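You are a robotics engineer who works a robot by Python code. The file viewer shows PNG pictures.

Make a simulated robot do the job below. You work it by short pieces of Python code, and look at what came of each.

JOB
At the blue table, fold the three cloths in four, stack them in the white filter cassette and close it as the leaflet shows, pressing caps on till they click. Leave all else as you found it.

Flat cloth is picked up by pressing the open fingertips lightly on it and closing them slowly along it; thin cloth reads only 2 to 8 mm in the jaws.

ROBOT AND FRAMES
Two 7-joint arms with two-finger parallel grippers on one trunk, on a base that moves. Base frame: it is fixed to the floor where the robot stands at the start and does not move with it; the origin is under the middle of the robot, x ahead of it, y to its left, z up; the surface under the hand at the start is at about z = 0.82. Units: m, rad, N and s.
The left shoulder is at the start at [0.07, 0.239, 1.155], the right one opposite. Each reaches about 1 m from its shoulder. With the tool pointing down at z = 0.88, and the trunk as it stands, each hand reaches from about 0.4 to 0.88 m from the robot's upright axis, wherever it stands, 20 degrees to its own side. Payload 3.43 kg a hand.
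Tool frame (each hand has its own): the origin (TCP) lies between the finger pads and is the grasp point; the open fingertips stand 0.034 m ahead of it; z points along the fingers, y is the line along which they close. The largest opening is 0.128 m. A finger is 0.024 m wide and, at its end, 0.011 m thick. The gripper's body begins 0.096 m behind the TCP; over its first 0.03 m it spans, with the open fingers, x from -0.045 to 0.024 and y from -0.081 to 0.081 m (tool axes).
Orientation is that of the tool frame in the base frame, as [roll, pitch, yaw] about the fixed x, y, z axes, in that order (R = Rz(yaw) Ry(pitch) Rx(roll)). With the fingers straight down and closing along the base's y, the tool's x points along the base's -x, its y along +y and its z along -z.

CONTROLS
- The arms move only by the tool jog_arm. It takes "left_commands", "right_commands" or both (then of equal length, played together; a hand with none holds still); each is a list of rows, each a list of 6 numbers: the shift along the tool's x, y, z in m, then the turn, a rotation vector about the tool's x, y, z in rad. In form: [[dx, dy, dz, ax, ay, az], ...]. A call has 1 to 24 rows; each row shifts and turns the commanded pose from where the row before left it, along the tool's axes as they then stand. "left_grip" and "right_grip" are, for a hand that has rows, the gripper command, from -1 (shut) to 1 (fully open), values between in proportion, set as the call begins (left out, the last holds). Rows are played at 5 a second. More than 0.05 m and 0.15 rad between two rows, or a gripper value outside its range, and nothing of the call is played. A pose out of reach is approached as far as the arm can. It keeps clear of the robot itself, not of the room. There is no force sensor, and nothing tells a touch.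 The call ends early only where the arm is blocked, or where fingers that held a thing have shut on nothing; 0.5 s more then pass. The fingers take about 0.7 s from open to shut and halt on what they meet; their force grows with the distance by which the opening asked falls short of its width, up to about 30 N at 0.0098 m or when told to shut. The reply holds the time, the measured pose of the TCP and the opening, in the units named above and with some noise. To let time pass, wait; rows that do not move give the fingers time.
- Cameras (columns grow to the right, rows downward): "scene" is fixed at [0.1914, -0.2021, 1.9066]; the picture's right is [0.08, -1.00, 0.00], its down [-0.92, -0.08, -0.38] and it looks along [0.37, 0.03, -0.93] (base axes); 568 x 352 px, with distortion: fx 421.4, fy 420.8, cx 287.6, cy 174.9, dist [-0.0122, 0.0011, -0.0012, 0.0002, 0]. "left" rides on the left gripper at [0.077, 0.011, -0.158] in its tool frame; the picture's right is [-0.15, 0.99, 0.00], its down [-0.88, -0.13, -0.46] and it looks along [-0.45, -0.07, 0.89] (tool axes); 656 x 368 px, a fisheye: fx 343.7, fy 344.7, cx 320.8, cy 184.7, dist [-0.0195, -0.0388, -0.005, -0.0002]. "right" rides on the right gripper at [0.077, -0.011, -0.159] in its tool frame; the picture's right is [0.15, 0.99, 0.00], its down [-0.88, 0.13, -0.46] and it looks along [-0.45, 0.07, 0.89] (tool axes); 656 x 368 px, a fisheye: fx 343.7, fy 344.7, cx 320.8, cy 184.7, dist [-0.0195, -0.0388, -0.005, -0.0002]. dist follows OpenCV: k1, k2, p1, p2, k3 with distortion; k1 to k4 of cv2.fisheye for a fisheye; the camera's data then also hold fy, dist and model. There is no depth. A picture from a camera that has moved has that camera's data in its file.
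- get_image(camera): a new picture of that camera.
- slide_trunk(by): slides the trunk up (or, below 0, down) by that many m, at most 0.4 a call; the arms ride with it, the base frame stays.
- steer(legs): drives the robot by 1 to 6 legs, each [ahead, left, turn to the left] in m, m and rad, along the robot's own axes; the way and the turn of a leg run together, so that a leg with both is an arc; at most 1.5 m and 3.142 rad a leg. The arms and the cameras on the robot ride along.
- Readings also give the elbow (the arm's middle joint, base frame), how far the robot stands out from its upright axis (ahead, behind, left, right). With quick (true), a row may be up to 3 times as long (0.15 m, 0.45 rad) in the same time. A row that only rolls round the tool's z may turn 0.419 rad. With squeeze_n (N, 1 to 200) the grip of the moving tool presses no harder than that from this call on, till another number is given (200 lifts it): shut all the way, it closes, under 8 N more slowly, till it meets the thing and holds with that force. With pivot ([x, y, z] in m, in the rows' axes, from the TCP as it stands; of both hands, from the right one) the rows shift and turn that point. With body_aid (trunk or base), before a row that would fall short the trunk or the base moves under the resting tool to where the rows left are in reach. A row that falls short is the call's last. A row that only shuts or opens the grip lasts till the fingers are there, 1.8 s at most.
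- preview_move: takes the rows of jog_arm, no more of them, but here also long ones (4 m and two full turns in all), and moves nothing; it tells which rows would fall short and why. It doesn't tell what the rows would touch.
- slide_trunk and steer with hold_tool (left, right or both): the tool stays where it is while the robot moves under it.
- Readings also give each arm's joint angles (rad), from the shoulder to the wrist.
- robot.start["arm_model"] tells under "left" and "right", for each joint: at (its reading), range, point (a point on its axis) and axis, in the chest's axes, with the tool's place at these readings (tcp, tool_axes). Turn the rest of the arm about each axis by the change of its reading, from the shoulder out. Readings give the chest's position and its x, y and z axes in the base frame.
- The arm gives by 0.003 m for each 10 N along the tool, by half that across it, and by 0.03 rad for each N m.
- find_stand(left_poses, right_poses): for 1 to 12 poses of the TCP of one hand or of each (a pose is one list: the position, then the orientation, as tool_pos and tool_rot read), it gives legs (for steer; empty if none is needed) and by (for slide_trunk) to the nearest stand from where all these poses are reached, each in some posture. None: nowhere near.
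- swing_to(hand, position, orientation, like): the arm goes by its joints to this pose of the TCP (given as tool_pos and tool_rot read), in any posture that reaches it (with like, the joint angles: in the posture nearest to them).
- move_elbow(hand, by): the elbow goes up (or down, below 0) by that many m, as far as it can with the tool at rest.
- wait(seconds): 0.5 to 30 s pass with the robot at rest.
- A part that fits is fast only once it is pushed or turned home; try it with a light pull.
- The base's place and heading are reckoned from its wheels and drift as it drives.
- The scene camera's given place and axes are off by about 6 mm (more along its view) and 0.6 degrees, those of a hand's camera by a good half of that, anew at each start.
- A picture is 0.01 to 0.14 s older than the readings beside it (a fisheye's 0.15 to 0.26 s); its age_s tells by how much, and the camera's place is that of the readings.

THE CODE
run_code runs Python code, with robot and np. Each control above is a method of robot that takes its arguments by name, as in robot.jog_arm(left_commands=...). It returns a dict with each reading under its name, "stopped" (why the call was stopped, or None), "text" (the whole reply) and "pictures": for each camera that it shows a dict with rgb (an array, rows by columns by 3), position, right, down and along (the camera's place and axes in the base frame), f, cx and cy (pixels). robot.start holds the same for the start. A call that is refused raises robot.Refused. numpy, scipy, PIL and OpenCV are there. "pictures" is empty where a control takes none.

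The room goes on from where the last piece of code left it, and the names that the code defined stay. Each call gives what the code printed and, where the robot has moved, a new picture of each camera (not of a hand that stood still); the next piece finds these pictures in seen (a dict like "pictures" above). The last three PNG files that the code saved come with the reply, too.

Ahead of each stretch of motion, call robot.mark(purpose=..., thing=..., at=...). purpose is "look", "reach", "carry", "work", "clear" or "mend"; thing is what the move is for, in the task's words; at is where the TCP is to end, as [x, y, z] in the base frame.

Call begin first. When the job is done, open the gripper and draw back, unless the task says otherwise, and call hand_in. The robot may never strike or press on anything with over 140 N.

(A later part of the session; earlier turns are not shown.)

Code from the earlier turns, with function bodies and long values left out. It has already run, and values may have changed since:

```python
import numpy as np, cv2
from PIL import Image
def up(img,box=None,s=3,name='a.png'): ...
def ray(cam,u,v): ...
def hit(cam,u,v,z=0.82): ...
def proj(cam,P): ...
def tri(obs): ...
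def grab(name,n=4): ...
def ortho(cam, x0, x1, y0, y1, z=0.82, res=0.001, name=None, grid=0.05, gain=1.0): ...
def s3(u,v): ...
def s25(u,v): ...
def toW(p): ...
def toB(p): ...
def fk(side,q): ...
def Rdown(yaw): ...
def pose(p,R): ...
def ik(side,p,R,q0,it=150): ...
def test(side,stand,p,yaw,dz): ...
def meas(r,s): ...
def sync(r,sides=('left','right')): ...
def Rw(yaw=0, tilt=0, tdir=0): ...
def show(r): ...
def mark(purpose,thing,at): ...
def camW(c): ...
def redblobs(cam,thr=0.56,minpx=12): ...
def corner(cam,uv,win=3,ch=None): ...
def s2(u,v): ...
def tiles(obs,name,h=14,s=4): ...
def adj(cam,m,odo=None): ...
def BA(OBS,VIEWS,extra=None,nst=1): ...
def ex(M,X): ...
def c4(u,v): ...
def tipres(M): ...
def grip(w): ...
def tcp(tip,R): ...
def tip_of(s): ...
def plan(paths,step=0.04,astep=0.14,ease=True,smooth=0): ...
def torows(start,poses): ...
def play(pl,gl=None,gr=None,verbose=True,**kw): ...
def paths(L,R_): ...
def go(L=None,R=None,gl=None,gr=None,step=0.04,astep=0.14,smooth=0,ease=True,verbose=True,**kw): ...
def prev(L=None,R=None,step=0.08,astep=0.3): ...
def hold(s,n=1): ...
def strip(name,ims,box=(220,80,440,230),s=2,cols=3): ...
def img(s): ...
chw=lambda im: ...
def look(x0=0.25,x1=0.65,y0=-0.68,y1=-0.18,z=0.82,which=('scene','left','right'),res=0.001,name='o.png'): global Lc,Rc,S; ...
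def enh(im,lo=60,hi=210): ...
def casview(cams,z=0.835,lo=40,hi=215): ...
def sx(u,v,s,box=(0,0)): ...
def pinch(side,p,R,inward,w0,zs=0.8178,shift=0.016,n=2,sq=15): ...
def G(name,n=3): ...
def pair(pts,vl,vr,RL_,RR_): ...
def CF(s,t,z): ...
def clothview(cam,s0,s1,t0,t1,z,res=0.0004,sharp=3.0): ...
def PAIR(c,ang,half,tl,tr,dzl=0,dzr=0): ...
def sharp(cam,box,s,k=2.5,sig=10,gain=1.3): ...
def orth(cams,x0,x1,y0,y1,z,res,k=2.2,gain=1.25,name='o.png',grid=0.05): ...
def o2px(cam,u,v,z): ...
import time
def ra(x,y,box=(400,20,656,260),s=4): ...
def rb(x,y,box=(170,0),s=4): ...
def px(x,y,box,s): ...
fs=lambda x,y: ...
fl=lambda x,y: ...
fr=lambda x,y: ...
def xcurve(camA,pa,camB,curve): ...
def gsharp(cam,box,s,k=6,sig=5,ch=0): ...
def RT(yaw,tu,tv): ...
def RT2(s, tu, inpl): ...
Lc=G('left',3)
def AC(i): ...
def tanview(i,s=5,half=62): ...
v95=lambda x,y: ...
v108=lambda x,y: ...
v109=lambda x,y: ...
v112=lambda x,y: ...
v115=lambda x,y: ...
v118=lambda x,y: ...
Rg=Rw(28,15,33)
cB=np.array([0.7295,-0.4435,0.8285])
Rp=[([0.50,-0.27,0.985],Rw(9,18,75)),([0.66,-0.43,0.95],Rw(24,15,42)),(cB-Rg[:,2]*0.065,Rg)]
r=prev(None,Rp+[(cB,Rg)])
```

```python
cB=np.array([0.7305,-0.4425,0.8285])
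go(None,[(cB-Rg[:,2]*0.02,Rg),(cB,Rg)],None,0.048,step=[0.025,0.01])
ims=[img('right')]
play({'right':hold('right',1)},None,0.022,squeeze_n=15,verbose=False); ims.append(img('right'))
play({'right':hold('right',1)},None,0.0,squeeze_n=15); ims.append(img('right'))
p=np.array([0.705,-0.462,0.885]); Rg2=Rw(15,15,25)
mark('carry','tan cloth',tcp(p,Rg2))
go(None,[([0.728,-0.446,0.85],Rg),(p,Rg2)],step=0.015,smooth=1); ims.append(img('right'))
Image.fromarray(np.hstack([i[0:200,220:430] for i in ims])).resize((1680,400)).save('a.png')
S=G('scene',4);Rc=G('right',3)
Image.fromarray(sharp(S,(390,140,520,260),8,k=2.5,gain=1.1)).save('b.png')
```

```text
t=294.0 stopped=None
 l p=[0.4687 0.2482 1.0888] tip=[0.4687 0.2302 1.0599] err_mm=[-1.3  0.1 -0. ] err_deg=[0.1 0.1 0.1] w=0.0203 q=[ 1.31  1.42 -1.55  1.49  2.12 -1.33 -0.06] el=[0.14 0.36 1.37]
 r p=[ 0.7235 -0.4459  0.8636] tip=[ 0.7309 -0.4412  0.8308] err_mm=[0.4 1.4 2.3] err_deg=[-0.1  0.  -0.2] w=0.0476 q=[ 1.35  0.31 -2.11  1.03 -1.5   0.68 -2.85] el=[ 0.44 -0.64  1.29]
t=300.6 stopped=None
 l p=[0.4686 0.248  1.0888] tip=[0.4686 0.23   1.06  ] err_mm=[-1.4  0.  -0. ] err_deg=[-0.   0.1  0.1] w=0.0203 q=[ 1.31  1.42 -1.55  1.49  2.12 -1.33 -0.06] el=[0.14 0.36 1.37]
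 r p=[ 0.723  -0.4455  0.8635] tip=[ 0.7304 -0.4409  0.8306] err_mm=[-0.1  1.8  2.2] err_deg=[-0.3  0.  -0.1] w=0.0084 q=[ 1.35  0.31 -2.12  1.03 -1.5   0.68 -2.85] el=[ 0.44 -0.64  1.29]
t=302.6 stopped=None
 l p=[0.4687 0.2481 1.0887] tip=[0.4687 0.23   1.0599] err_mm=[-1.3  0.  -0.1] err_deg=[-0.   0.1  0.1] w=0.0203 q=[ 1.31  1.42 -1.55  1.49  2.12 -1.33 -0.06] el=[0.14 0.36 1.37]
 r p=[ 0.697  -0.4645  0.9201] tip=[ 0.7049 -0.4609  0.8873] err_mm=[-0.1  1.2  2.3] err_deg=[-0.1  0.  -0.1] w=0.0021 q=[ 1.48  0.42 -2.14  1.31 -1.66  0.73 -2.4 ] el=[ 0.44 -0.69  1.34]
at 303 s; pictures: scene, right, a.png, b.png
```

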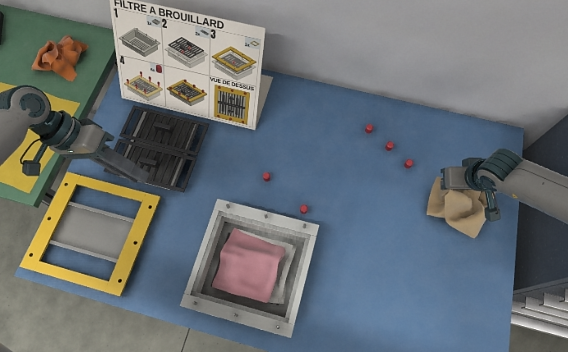

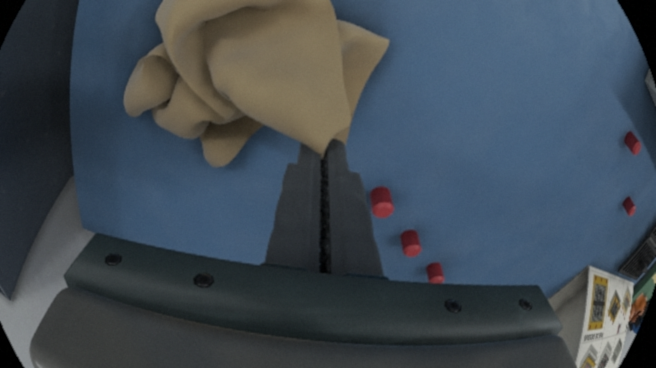

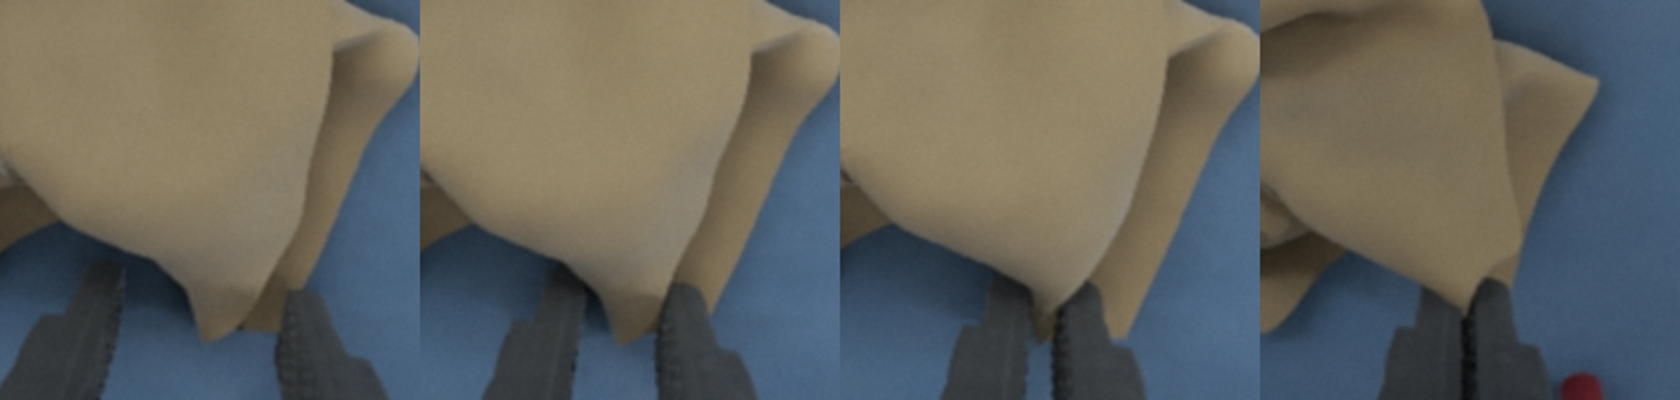

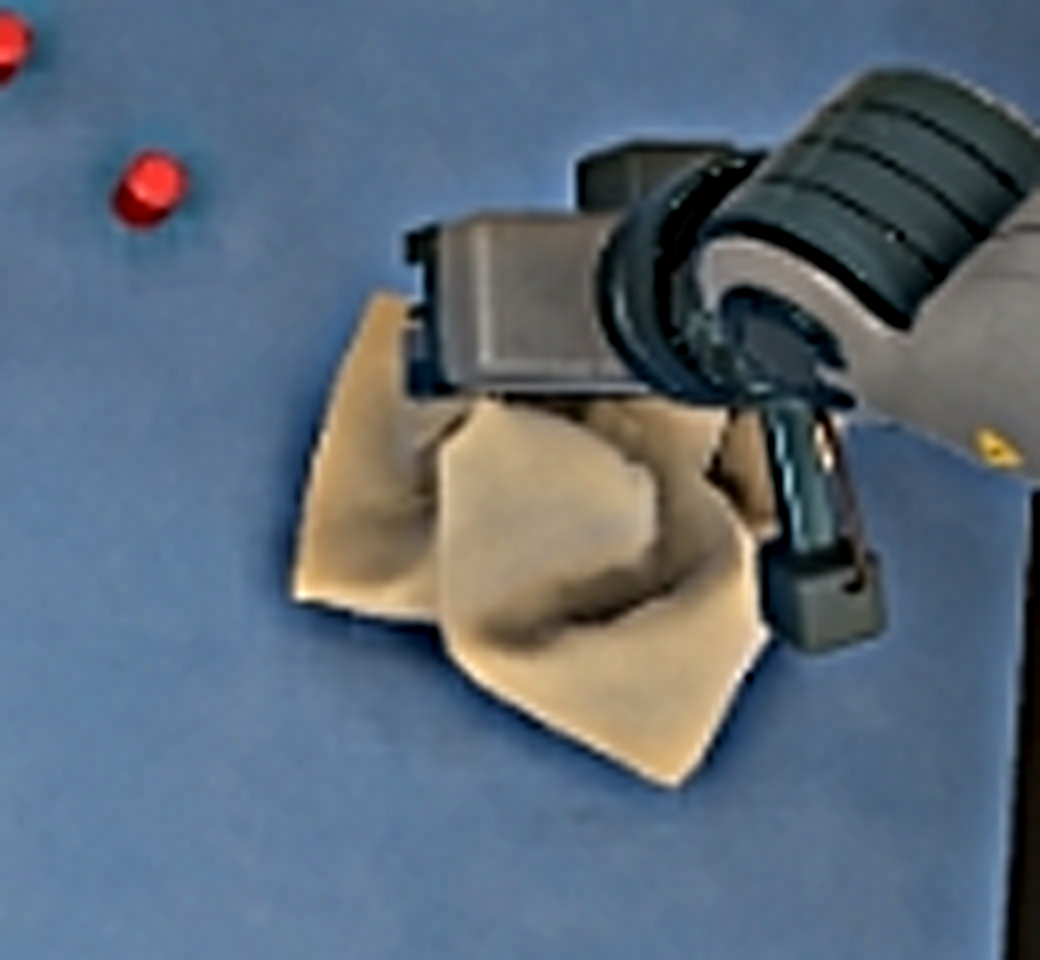

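```python
Rp=[([0.64,-0.475,0.935],Rw(-15,13,40)),([0.555,-0.49,0.935],Rw(-50,10,70)),([0.47,-0.50,0.91],Rw(-80,10,90))]
Lp=[([0.50,0.08,1.06],Rw(-5,26,-75)),([0.55,-0.12,1.03],Rw(-12,20,-55)),([0.60,-0.28,0.99],Rw(-20,18,-35))]
r=prev(Lp,Rp)
if 'short' not in r['text']:
    mark('work','tan cloth',tcp(*Rp[-1]))
    go(Lp,Rp,0.052,None,step=0.04,astep=0.12,smooth=1)
    look(0.40,0.82,-0.68,-0.30,z=0.823)
    Image.fromarray(sharp(Lc,(130,0,430,220),4,k=2.5,gain=1.1)).save('a.png')
```

```text
every row is in reach
t=307.2 stopped=None
 l p=[ 0.5901 -0.2739  1.0228] tip=[ 0.5987 -0.2799  0.9905] err_mm=[-1.3  0.1  0.5] err_deg=[0.  0.1 0.2] w=0.0522 q=[ 1.35  0.42 -1.67  1.78  1.09 -1.22  1.1 ] el=[0.43 0.09 1.3 ]
 r p=[ 0.4695 -0.5048  0.9449] tip=[ 0.4695 -0.499   0.9114] err_mm=[-0.5  1.1  1.4] err_deg=[-0.  -0.1  0.3] w=0.0021 q=[ 1.51  0.77 -2.14  1.99 -1.84  0.87 -0.46] el=[ 0.36 -0.81  1.36]
at 307 s; pictures: scene, right, left, o.png, a.png
```

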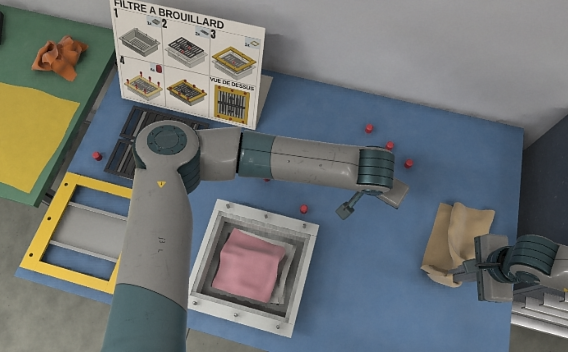

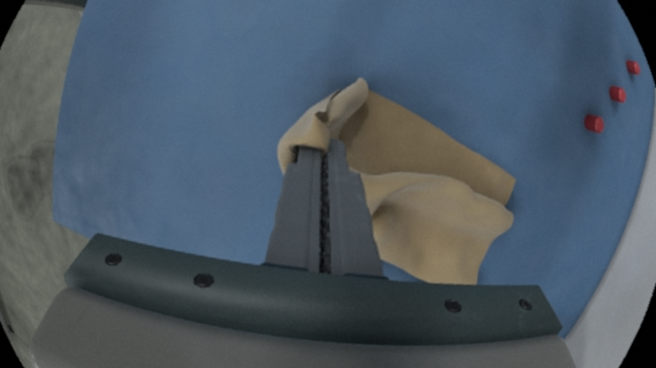

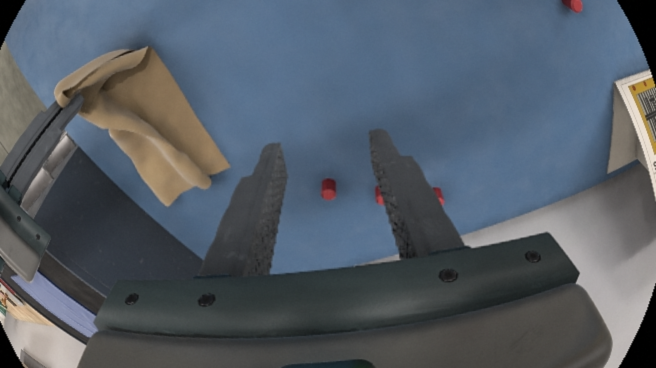

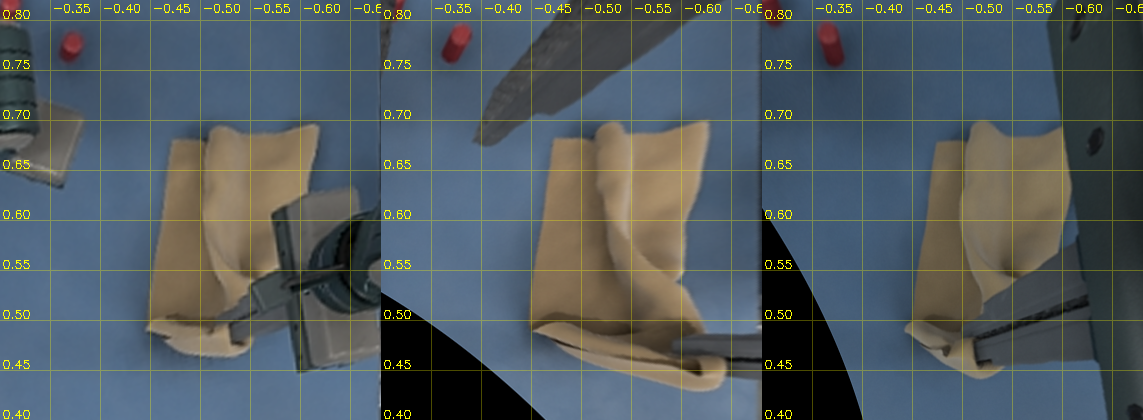

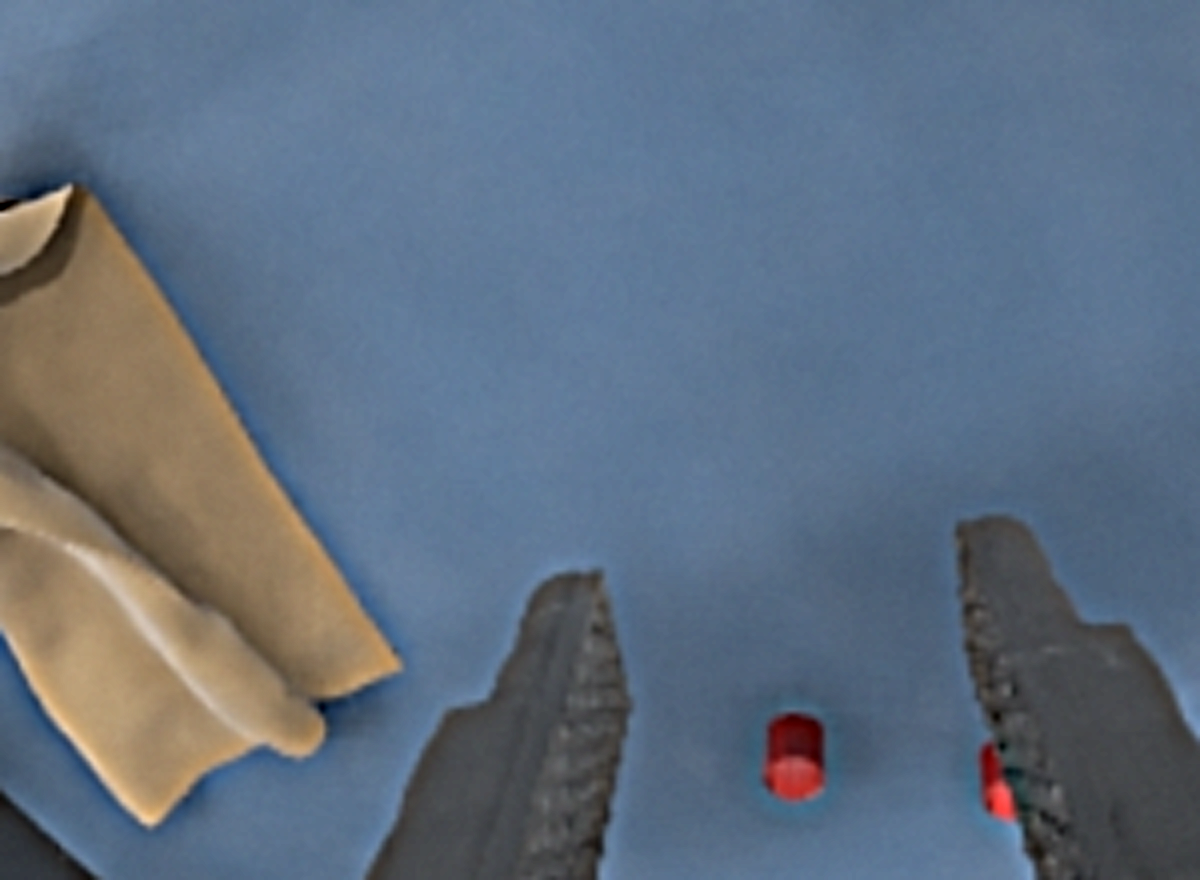

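```python
Rp=[([0.41,-0.465,0.90],Rw(-85,10,60)),([0.36,-0.44,0.895],Rw(-90,12,50))]
Lp=[([0.595,-0.34,0.97],Rw(-42,12,-50)),([0.585,-0.405,0.93],Rw(-62,5,-60))]
r=prev(Lp,Rp)
if 'short' not in r['text']:
    mark('reach','tan cloth corner',tcp([0.57,-0.44,0.82],Lp[-1][1]))
    go(Lp,Rp,0.05,None,step=0.03,astep=0.12,smooth=1)
    look(0.33,0.70,-0.64,-0.32,z=0.823)
    Image.fromarray(sharp(Lc,(130,0,530,280),3,k=2.5,gain=1.1)).save('a.png')
```

```text
every row is in reach
t=309.4 stopped=None
 l p=[ 0.5829 -0.402   0.9637] tip=[ 0.5842 -0.4046  0.9298] err_mm=[-0.7  0.4 -0.2] err_deg=[-0.1  0.2 -0. ] w=0.0493 q=[ 1.33  0.03 -1.75  1.3   1.36 -1.24  0.24] el=[ 0.45 -0.08  1.29]
 r p=[ 0.3553 -0.4441  0.9296] tip=[ 0.3599 -0.4388  0.8963] err_mm=[-0.1  1.3  1.3] err_deg=[-0.1 -0.1  0.1] w=0.0021 q=[ 1.29  0.71 -2.08  2.34 -2.43  1.14  0.29] el=[ 0.36 -0.79  1.28]
at 309 s; pictures: scene, right, left, o.png, a.png
```

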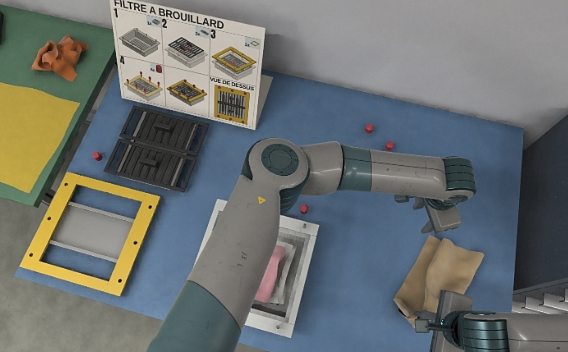

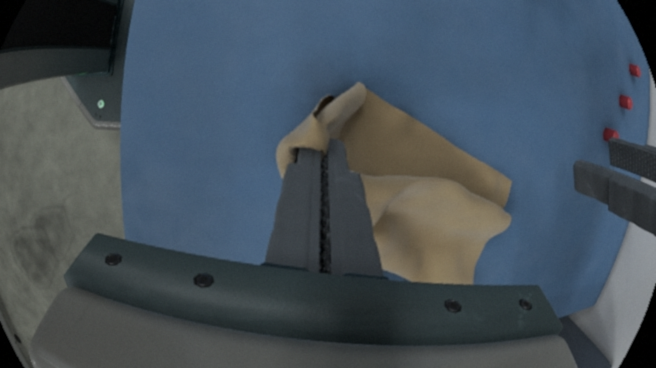

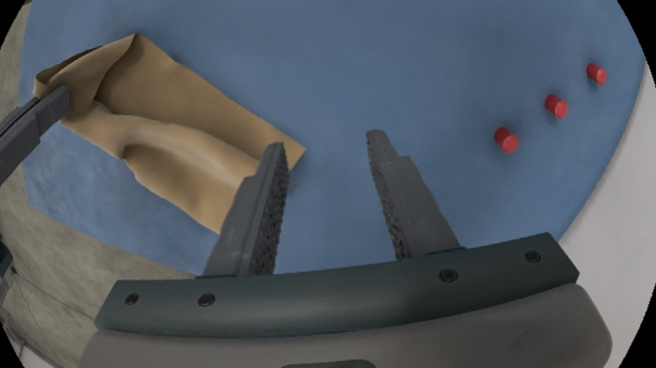

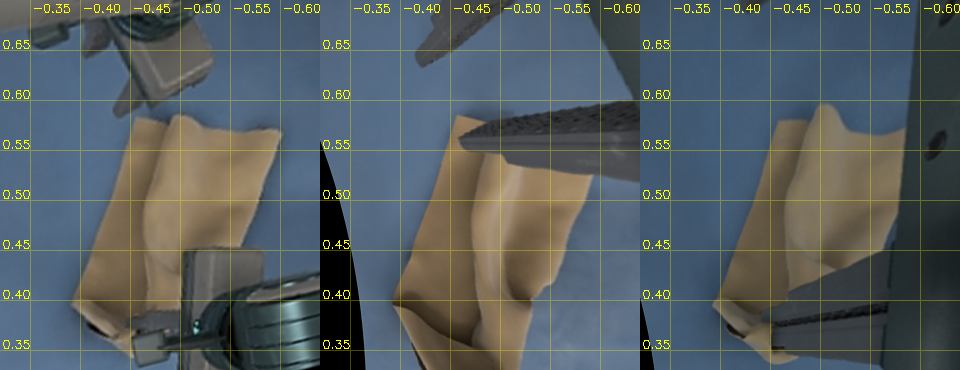

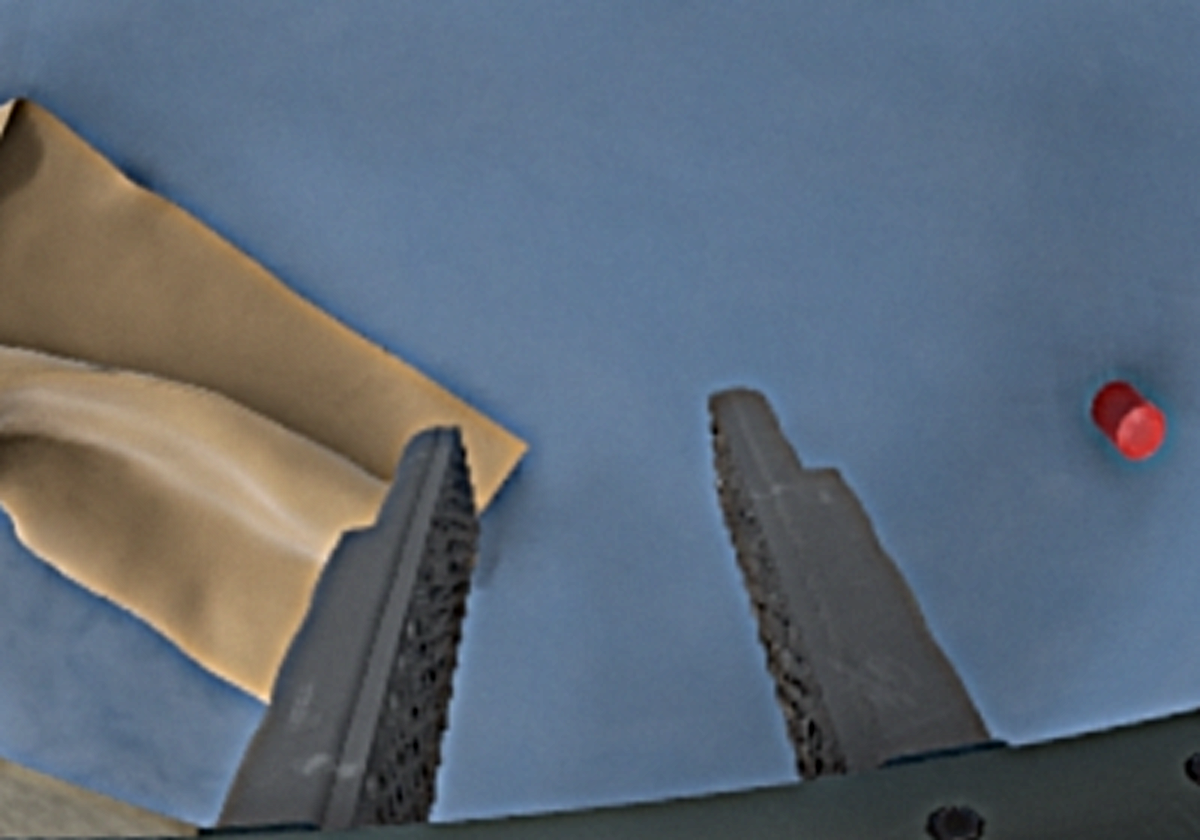

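```python
A_,e=tri([(Lc,*px(528,449,(130,0),3)),(Rc,511.5,180.5),(S,429,236)]);print(A_,e,hit(Lc,*px(528,449,(130,0),3),z=0.82))
ang=187; inw=np.array([np.cos(np.radians(ang)),np.sin(np.radians(ang)),0]); Rg=Rw(ang-270,0,0)
c=np.array([0.583,-0.4575,0.8178])+inw*0.0205
T=[]
for cam,box,s,g in ((Lc,(200,80,360,220),5,1.1),(Rc,(400,120,560,260),5,1.5)):
    im=sharp(cam,box,s,k=2.5,gain=g)
    for sy in (-1,1):
        for dz in (0.002,):
            q=np.array([(proj(cam,c+[0,0,dz]+Rg[:,1]*sy*y+Rg[:,0]*x)-box[:2]+.5)*s for x,y in ((-.012,.0235),(.012,.0235),(.012,.0345),(-.012,.0345))]).astype(np.int32); cv2.polylines(im,[q],True,(255,255,0),1)
    T.append(im)
Image.fromarray(np.hstack(T)).save('a.png')
r=prev([(c+[0,0,0.04],Rg),(c,Rg)])
```

```text
[ 0.58426061 -0.45910953  0.81740915] [0.0027, 0.0005, 0.0031] [ 0.58634084 -0.45928933  0.82      ]
every row is in reach
at 309 s; pictures: scene, a.png
```

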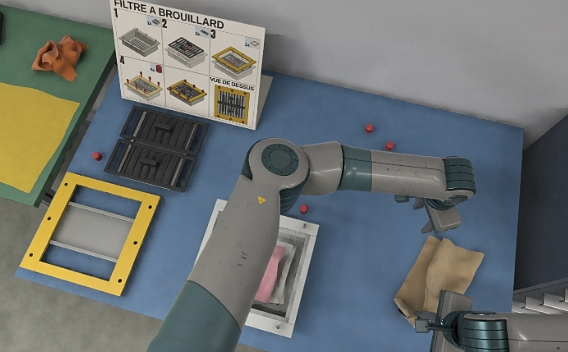

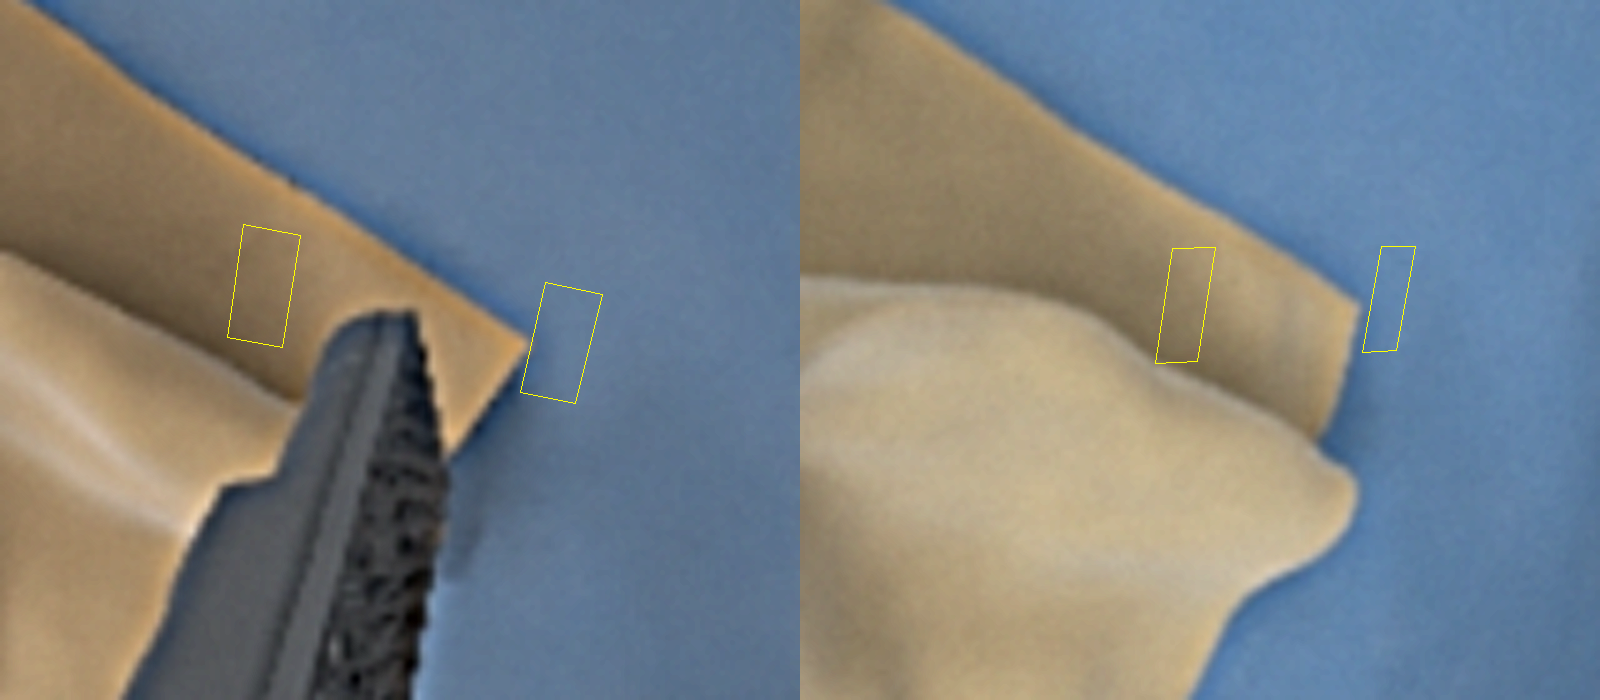

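```python
c=np.array([0.5855,-0.458,0.8178])+inw*0.0205
mark('reach','tan cloth corner',tcp(c,Rg))
go([(c+[0,0.014,0.05],Rg),(c+[0,0.010,0.02],Rg),(c+[0,0.001,0.008],Rg),(c,Rg)],None,0.048,step=[0.03,0.02,0.012,0.008],smooth=1)
ims=[img('left')]
for i in (1,2,3):
    go([(c+inw*0.004*i/3,Rg)],None,0.048*(1-i/3),squeeze_n=15,verbose=(i==3)); ims.append(img('left'))
p=np.array([0.555,-0.43,0.89]); Rg2=Rw(-55,8,180)
mark('carry','tan cloth',tcp(p,Rg2))
go([(c+[-0.008,0.002,0.025],Rg),(p,Rg2)],None,step=0.02,smooth=1); ims.append(img('left'))
Image.fromarray(np.hstack([i[30:230,220:430] for i in ims])).resize((1575,300)).save('a.png')
```

```text
t=311.4 stopped=None
 l p=[ 0.5646 -0.4606  0.8557] tip=[ 0.5645 -0.4604  0.8217] err_mm=[-0.6 -0.1  3.9] err_deg=[ 0.2  0.1 -0. ] w=0.0493 q=[ 1.16 -0.23 -1.84  0.84  1.37 -1.19 -0.28] el=[ 0.41 -0.19  1.23]
 r p=[ 0.3545 -0.4445  0.9298] tip=[ 0.3591 -0.4391  0.8966] err_mm=[-1.   0.9  1.5] err_deg=[-0.1 -0.2  0.1] w=0.0021 q=[ 1.29  0.71 -2.08  2.34 -2.43  1.14  0.29] el=[ 0.36 -0.79  1.28]
t=314.2 stopped=None
 l p=[ 0.5608 -0.4625  0.8558] tip=[ 0.5607 -0.4625  0.8218] err_mm=[-0.3 -1.6  4. ] err_deg=[ 0.1  0.2 -0.1] w=0.0077 q=[ 1.16 -0.23 -1.84  0.86  1.36 -1.19 -0.26] el=[ 0.41 -0.19  1.22]
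 r p=[ 0.3546 -0.4449  0.9296] tip=[ 0.3593 -0.4395  0.8964] err_mm=[-0.8  0.5  1.3] err_deg=[-0.1 -0.2  0.1] w=0.0021 q=[ 1.29  0.71 -2.08  2.34 -2.43  1.14  0.29] el=[ 0.36 -0.79  1.28]
t=315.9 stopped=None
 l p=[ 0.5595 -0.4301  0.924 ] tip=[ 0.5547 -0.4302  0.8903] err_mm=[-0.2 -0.1  0.3] err_deg=[-0.2  0.   0.1] w=0.0024 q=[ 1.25 -0.12 -1.73  1.01  1.49 -1.35  0.2 ] el=[ 0.44 -0.14  1.26]
 r p=[ 0.355  -0.4448  0.9296] tip=[ 0.3596 -0.4394  0.8963] err_mm=[-0.4  0.6  1.3] err_deg=[-0.1 -0.1  0.1] w=0.0021 q=[ 1.29  0.71 -2.08  2.34 -2.43  1.14  0.29] el=[ 0.36 -0.79  1.28]
at 316 s; pictures: scene, left, a.png
```

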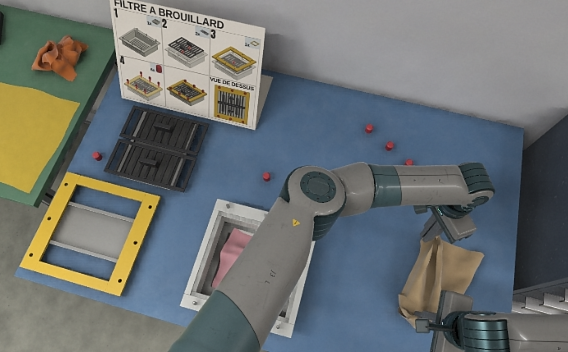

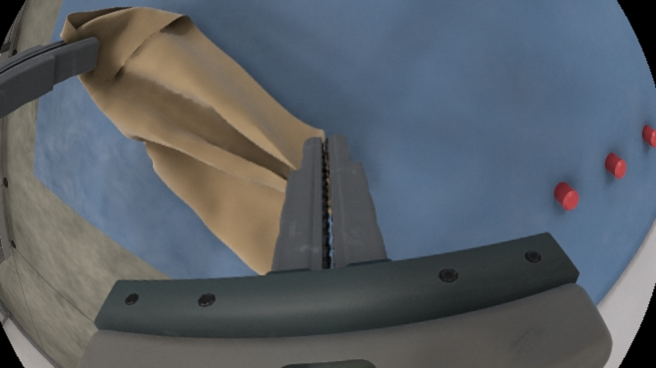

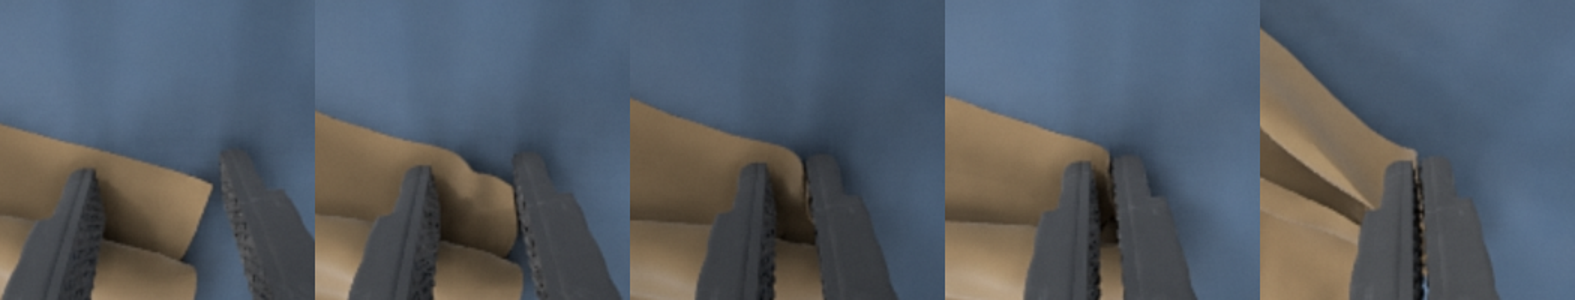

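```python
Lp=[([0.55,-0.37,1.0],Rw(-10,18,-130)),([0.525,-0.315,1.12],Rw(35,28,-105)),([0.51,-0.285,1.21],Rw(65,35,-90))]
Rp=[([0.40,-0.505,1.0],Rw(-100,8,70)),([0.465,-0.525,1.12],Rw(-95,5,80)),([0.51,-0.52,1.21],Rw(-88,5,90))]
r=prev(Lp,Rp)
if 'short' not in r['text']:
    mark('carry','tan cloth',tcp(*Lp[-1]))
    go(Lp,Rp,step=0.03,astep=0.13,smooth=1)
    time.sleep(1.0)
    S=G('scene',4);Lc=G('left',3);Rc=G('right',3)
    Image.fromarray(sharp(S,(340,150,568,310),5,k=3,gain=1.1)).save('a.png')
    Image.fromarray(sharp(Lc,(150,0,490,230),3.5,k=3,gain=1.05)).save('b.png')
    Image.fromarray(sharp(Rc,(170,0,510,230),3.5,k=3,gain=1.4)).save('c.png')
```

```text
every row is in reach
t=320.7 stopped=None
 l p=[ 0.5096 -0.2654  1.2379] tip=[ 0.5095 -0.285   1.2101] err_mm=[-0.4  0.1  0. ] err_deg=[-0.1  0.4  0.1] w=0.0024 q=[ 1.52  0.68 -1.4   2.01  1.75 -1.12  2.45] el=[0.39 0.19 1.38]
 r p=[ 0.509  -0.5222  1.2456] tip=[ 0.5091 -0.5192  1.2117] err_mm=[-1.   0.7  1.7] err_deg=[ 0.1 -0.1 -0. ] w=0.0021 q=[ 1.96  0.84 -1.84  2.01 -1.3   1.4  -0.49] el=[ 0.33 -0.83  1.5 ]
at 322 s; pictures: scene, right, left, a.png, b.png, c.png
```

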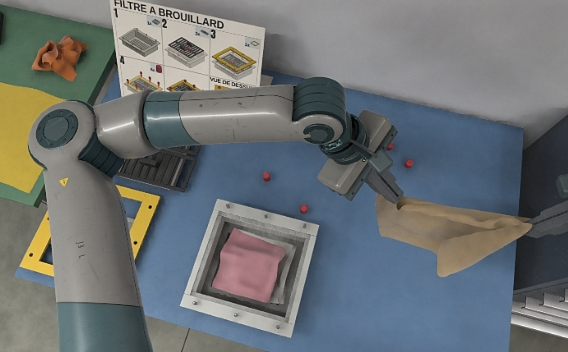

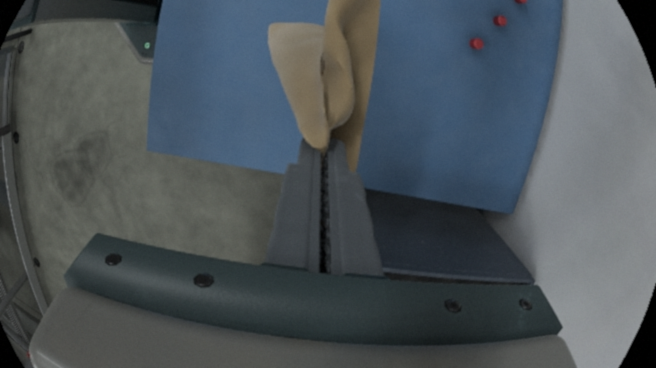

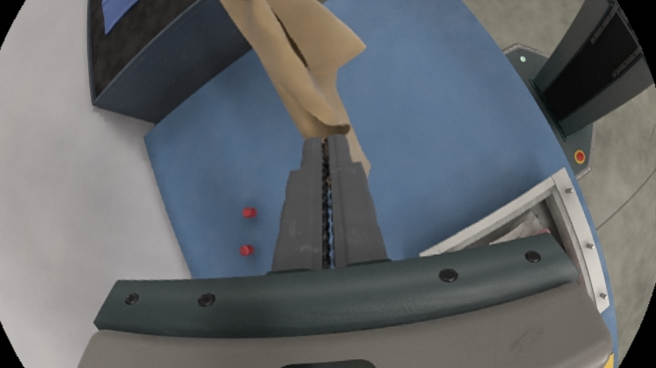

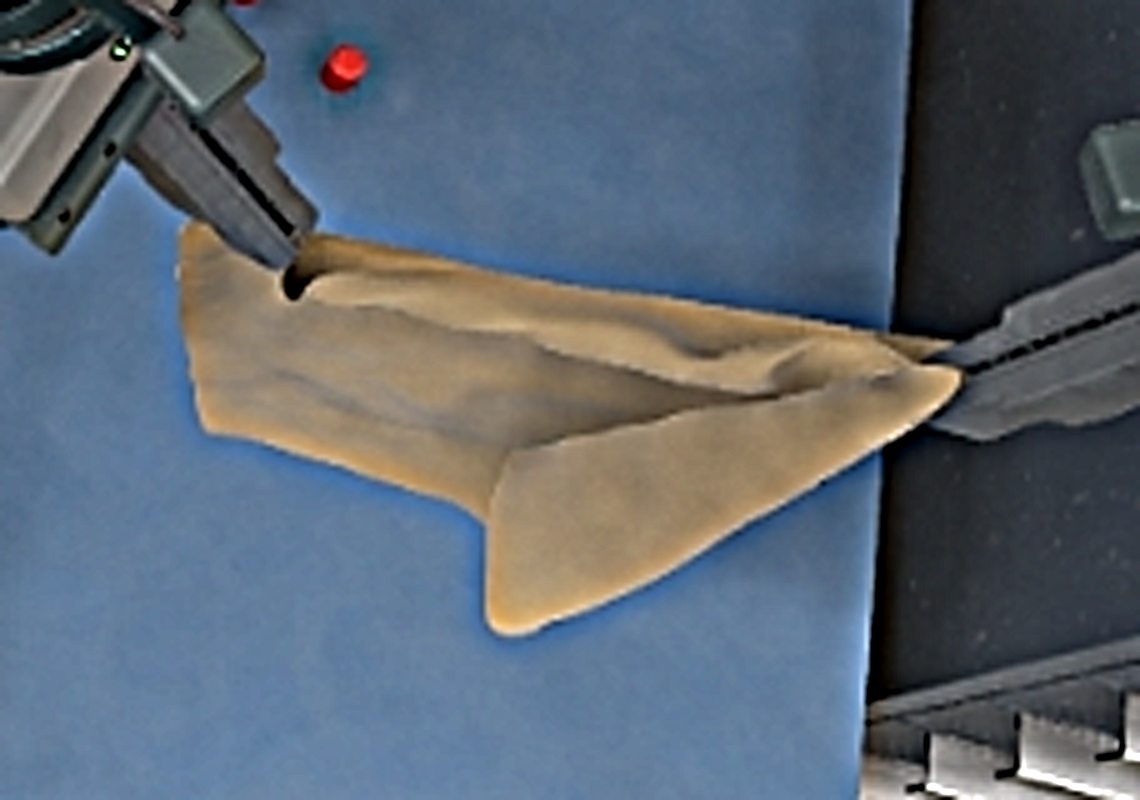

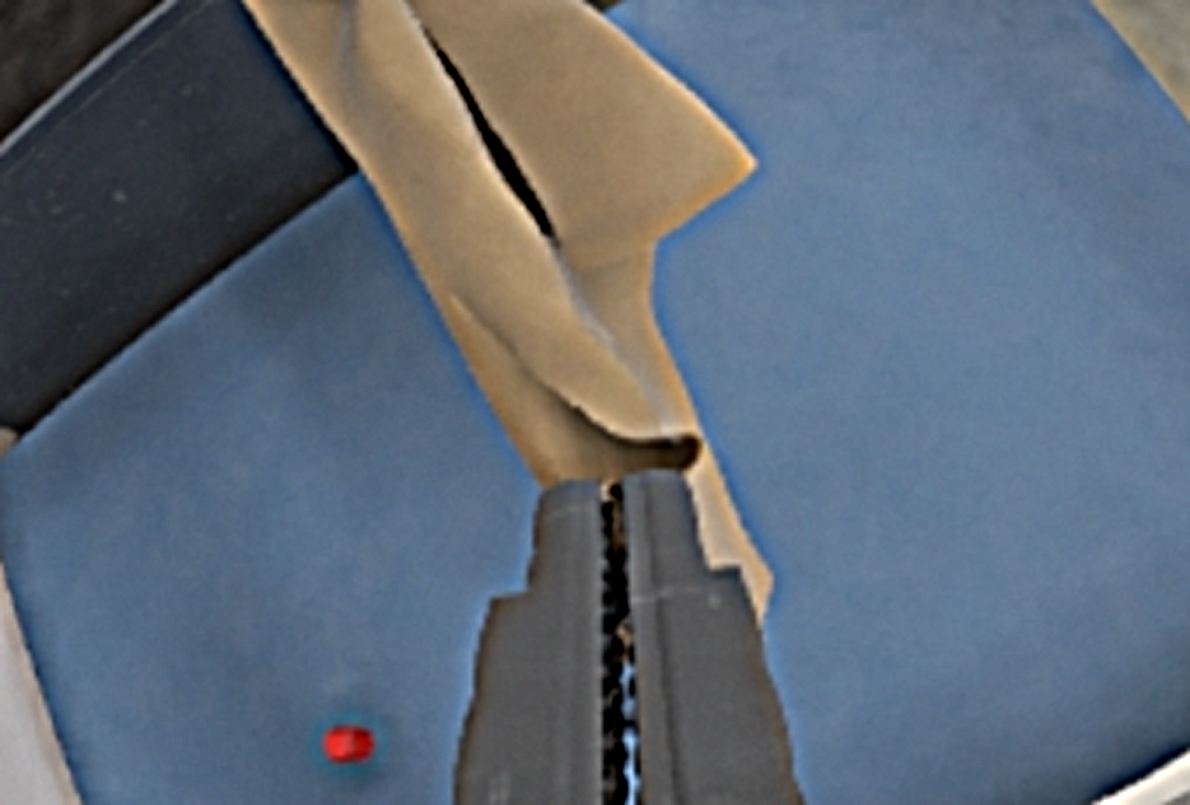

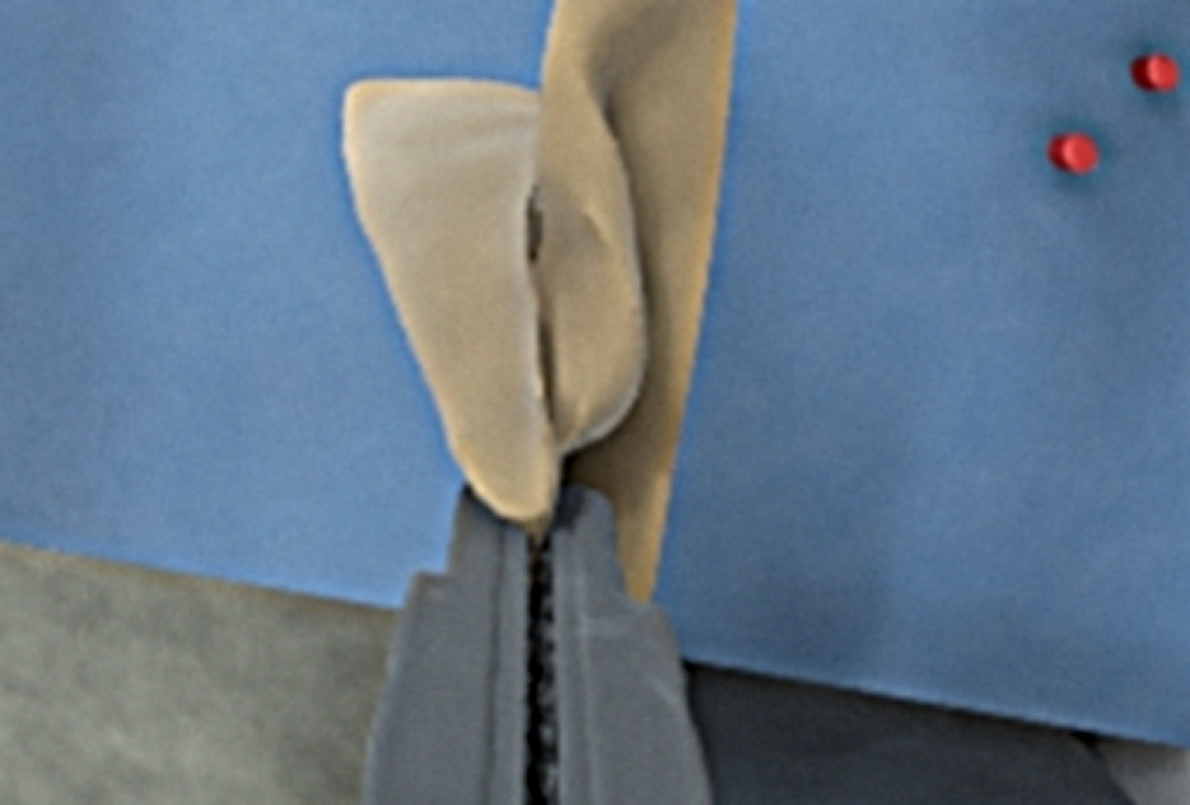

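```python
fs=lambda x,y:(S,*px(x,y,(340,150),5)); fl=lambda x,y:(Lc,*px(x,y,(150,0),3.5)); fr=lambda x,y:(Rc,*px(x,y,(170,0),3.5))
print('flap tip',tri([fs(500,630),fl(755,165),fr(350,88)]))
print('flap in',tri([fs(510,455),fl(558,245)]))
print('flap mid',tri([fs(488,520),fl(658,240),fr(540,95)]))
print('BL',tri([fs(207,430),fl(772,590)]))
print('far r',tri([fs(950,345),fr(648,600)]))
for pa in [(700,300),(720,120)]: print('far',xcurve(fr,pa,fs,[(310,235),(520,280),(720,308),(950,343)]))
for pa in [(620,415),(640,350),(632,200),(605,105)]: print('edge',xcurve(fr,pa,fs,[(660,335),(710,357),(770,350),(810,338),(870,345),(915,365)]))
for pa in [(400,280),(450,440)]: print('flap edge',xcurve(fr,pa,fs,[(520,635),(620,595),(760,520),(880,455),(950,400)]))
Image.fromarray(gsharp(G('scene',10),(365,180,545,290),7,k=6,sig=3)).save('a.png')
```

```text
flap tip (array([ 0.43788597, -0.4367643 ,  1.01432921]), [0.0014, 0.001, 0.0006])
flap in (array([ 0.50728612, -0.4262041 ,  1.04908223]), [0.0056, 0.0056])
flap mid (array([ 0.48885288, -0.42998536,  1.00828237]), [0.004, 0.0061, 0.0095])
BL (array([ 0.5198968 , -0.31759483,  0.91628913]), [0.0016, 0.0016])
far r (array([ 0.53649996, -0.53086737,  1.18757063]), [0.0029, 0.0029])
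far (array([ 0.531, -0.474,  1.193]), [0.0001, 0.0001])
far (array([ 0.528, -0.441,  1.192]), [0.0001, 0.0001])
edge (array([ 0.519, -0.494,  1.213]), [0.0, 0.0])
edge (array([ 0.52 , -0.483,  1.21 ]), [0.0, 0.0])
edge (array([ 0.516, -0.459,  1.192]), [0.0, 0.0])
edge (array([ 0.507, -0.444,  1.202]), [0.0, 0.0])
flap edge (array([ 0.472, -0.488,  1.107]), [0.0, 0.0])
flap edge (array([ 0.492, -0.504,  1.213]), [0.0, 0.0])
at 322 s; pictures: a.png
```

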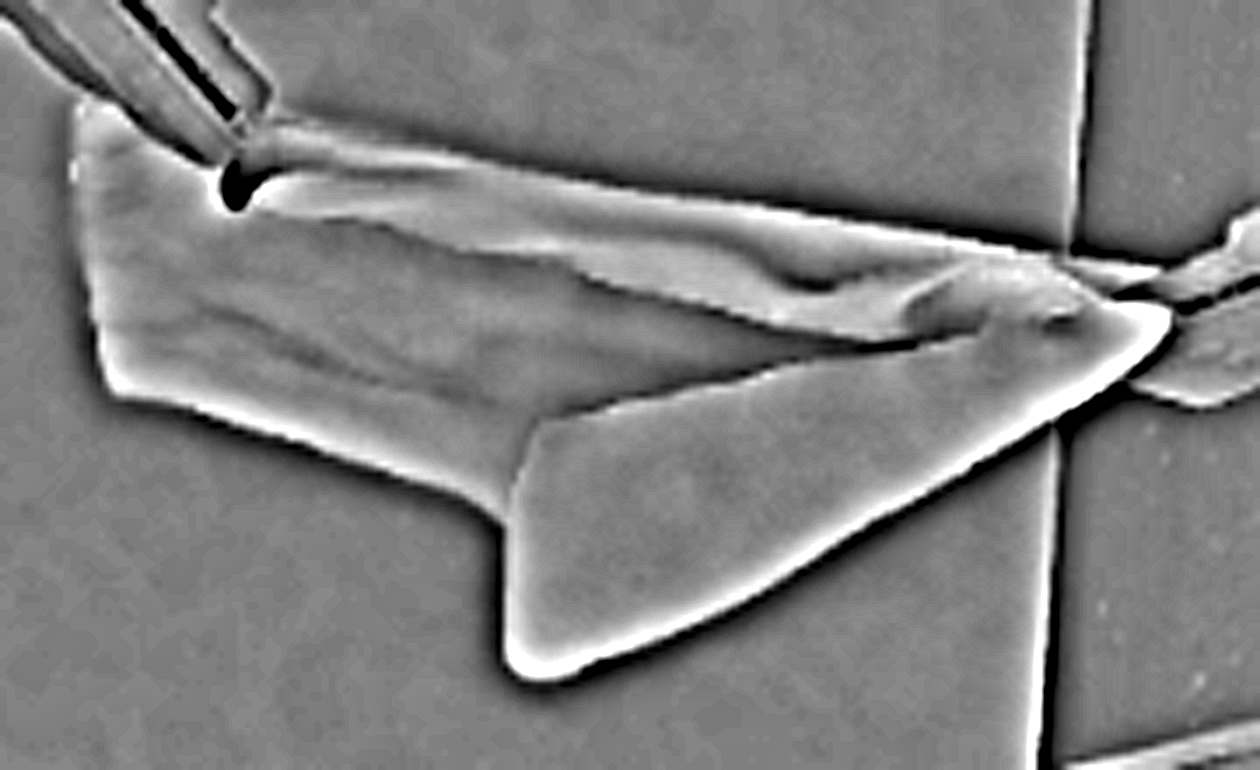

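```python
Lp=[([0.52,-0.265,1.20],Rw(65,42,-90))]
Rp=[([0.52,-0.532,1.20],Rw(-10,22,0))]
r=prev(Lp,Rp)
if 'short' not in r['text']:
    mark('work','tan cloth',tcp(*Rp[-1]))
    go(Lp,Rp,step=0.02,astep=0.14)
    time.sleep(0.7)
    S=G('scene',4);Lc=G('left',3);Rc=G('right',3)
    Image.fromarray(sharp(S,(340,150,568,310),5,k=3,gain=1.1)).save('a.png')
    Image.fromarray(sharp(Lc,(150,0,490,230),3.5,k=3,gain=1.05)).save('b.png')
    Image.fromarray(sharp(Rc,(230,0,630,230),3,k=3,gain=1.4)).save('c.png')
```

```text
every row is in reach
t=324.6 stopped=None
 l p=[ 0.5188 -0.2434  1.2259] tip=[ 0.5188 -0.2663  1.2007] err_mm=[-1.2 -1.2  0.6] err_deg=[-0.2  0.1  0.1] w=0.0024 q=[ 1.42  0.77 -1.35  2.    1.79 -1.03  2.31] el=[0.37 0.22 1.35]
 r p=[ 0.5062 -0.5298  1.2332] tip=[ 0.5191 -0.5296  1.2017] err_mm=[-1.1  2.2  1.7] err_deg=[ 0.3 -0.3 -0.1] w=0.0021 q=[ 1.95  0.9  -1.86  2.31 -1.78  1.36 -1.53] el=[ 0.31 -0.85  1.5 ]
at 327 s; pictures: scene, right, left, a.png, b.png, c.png
```

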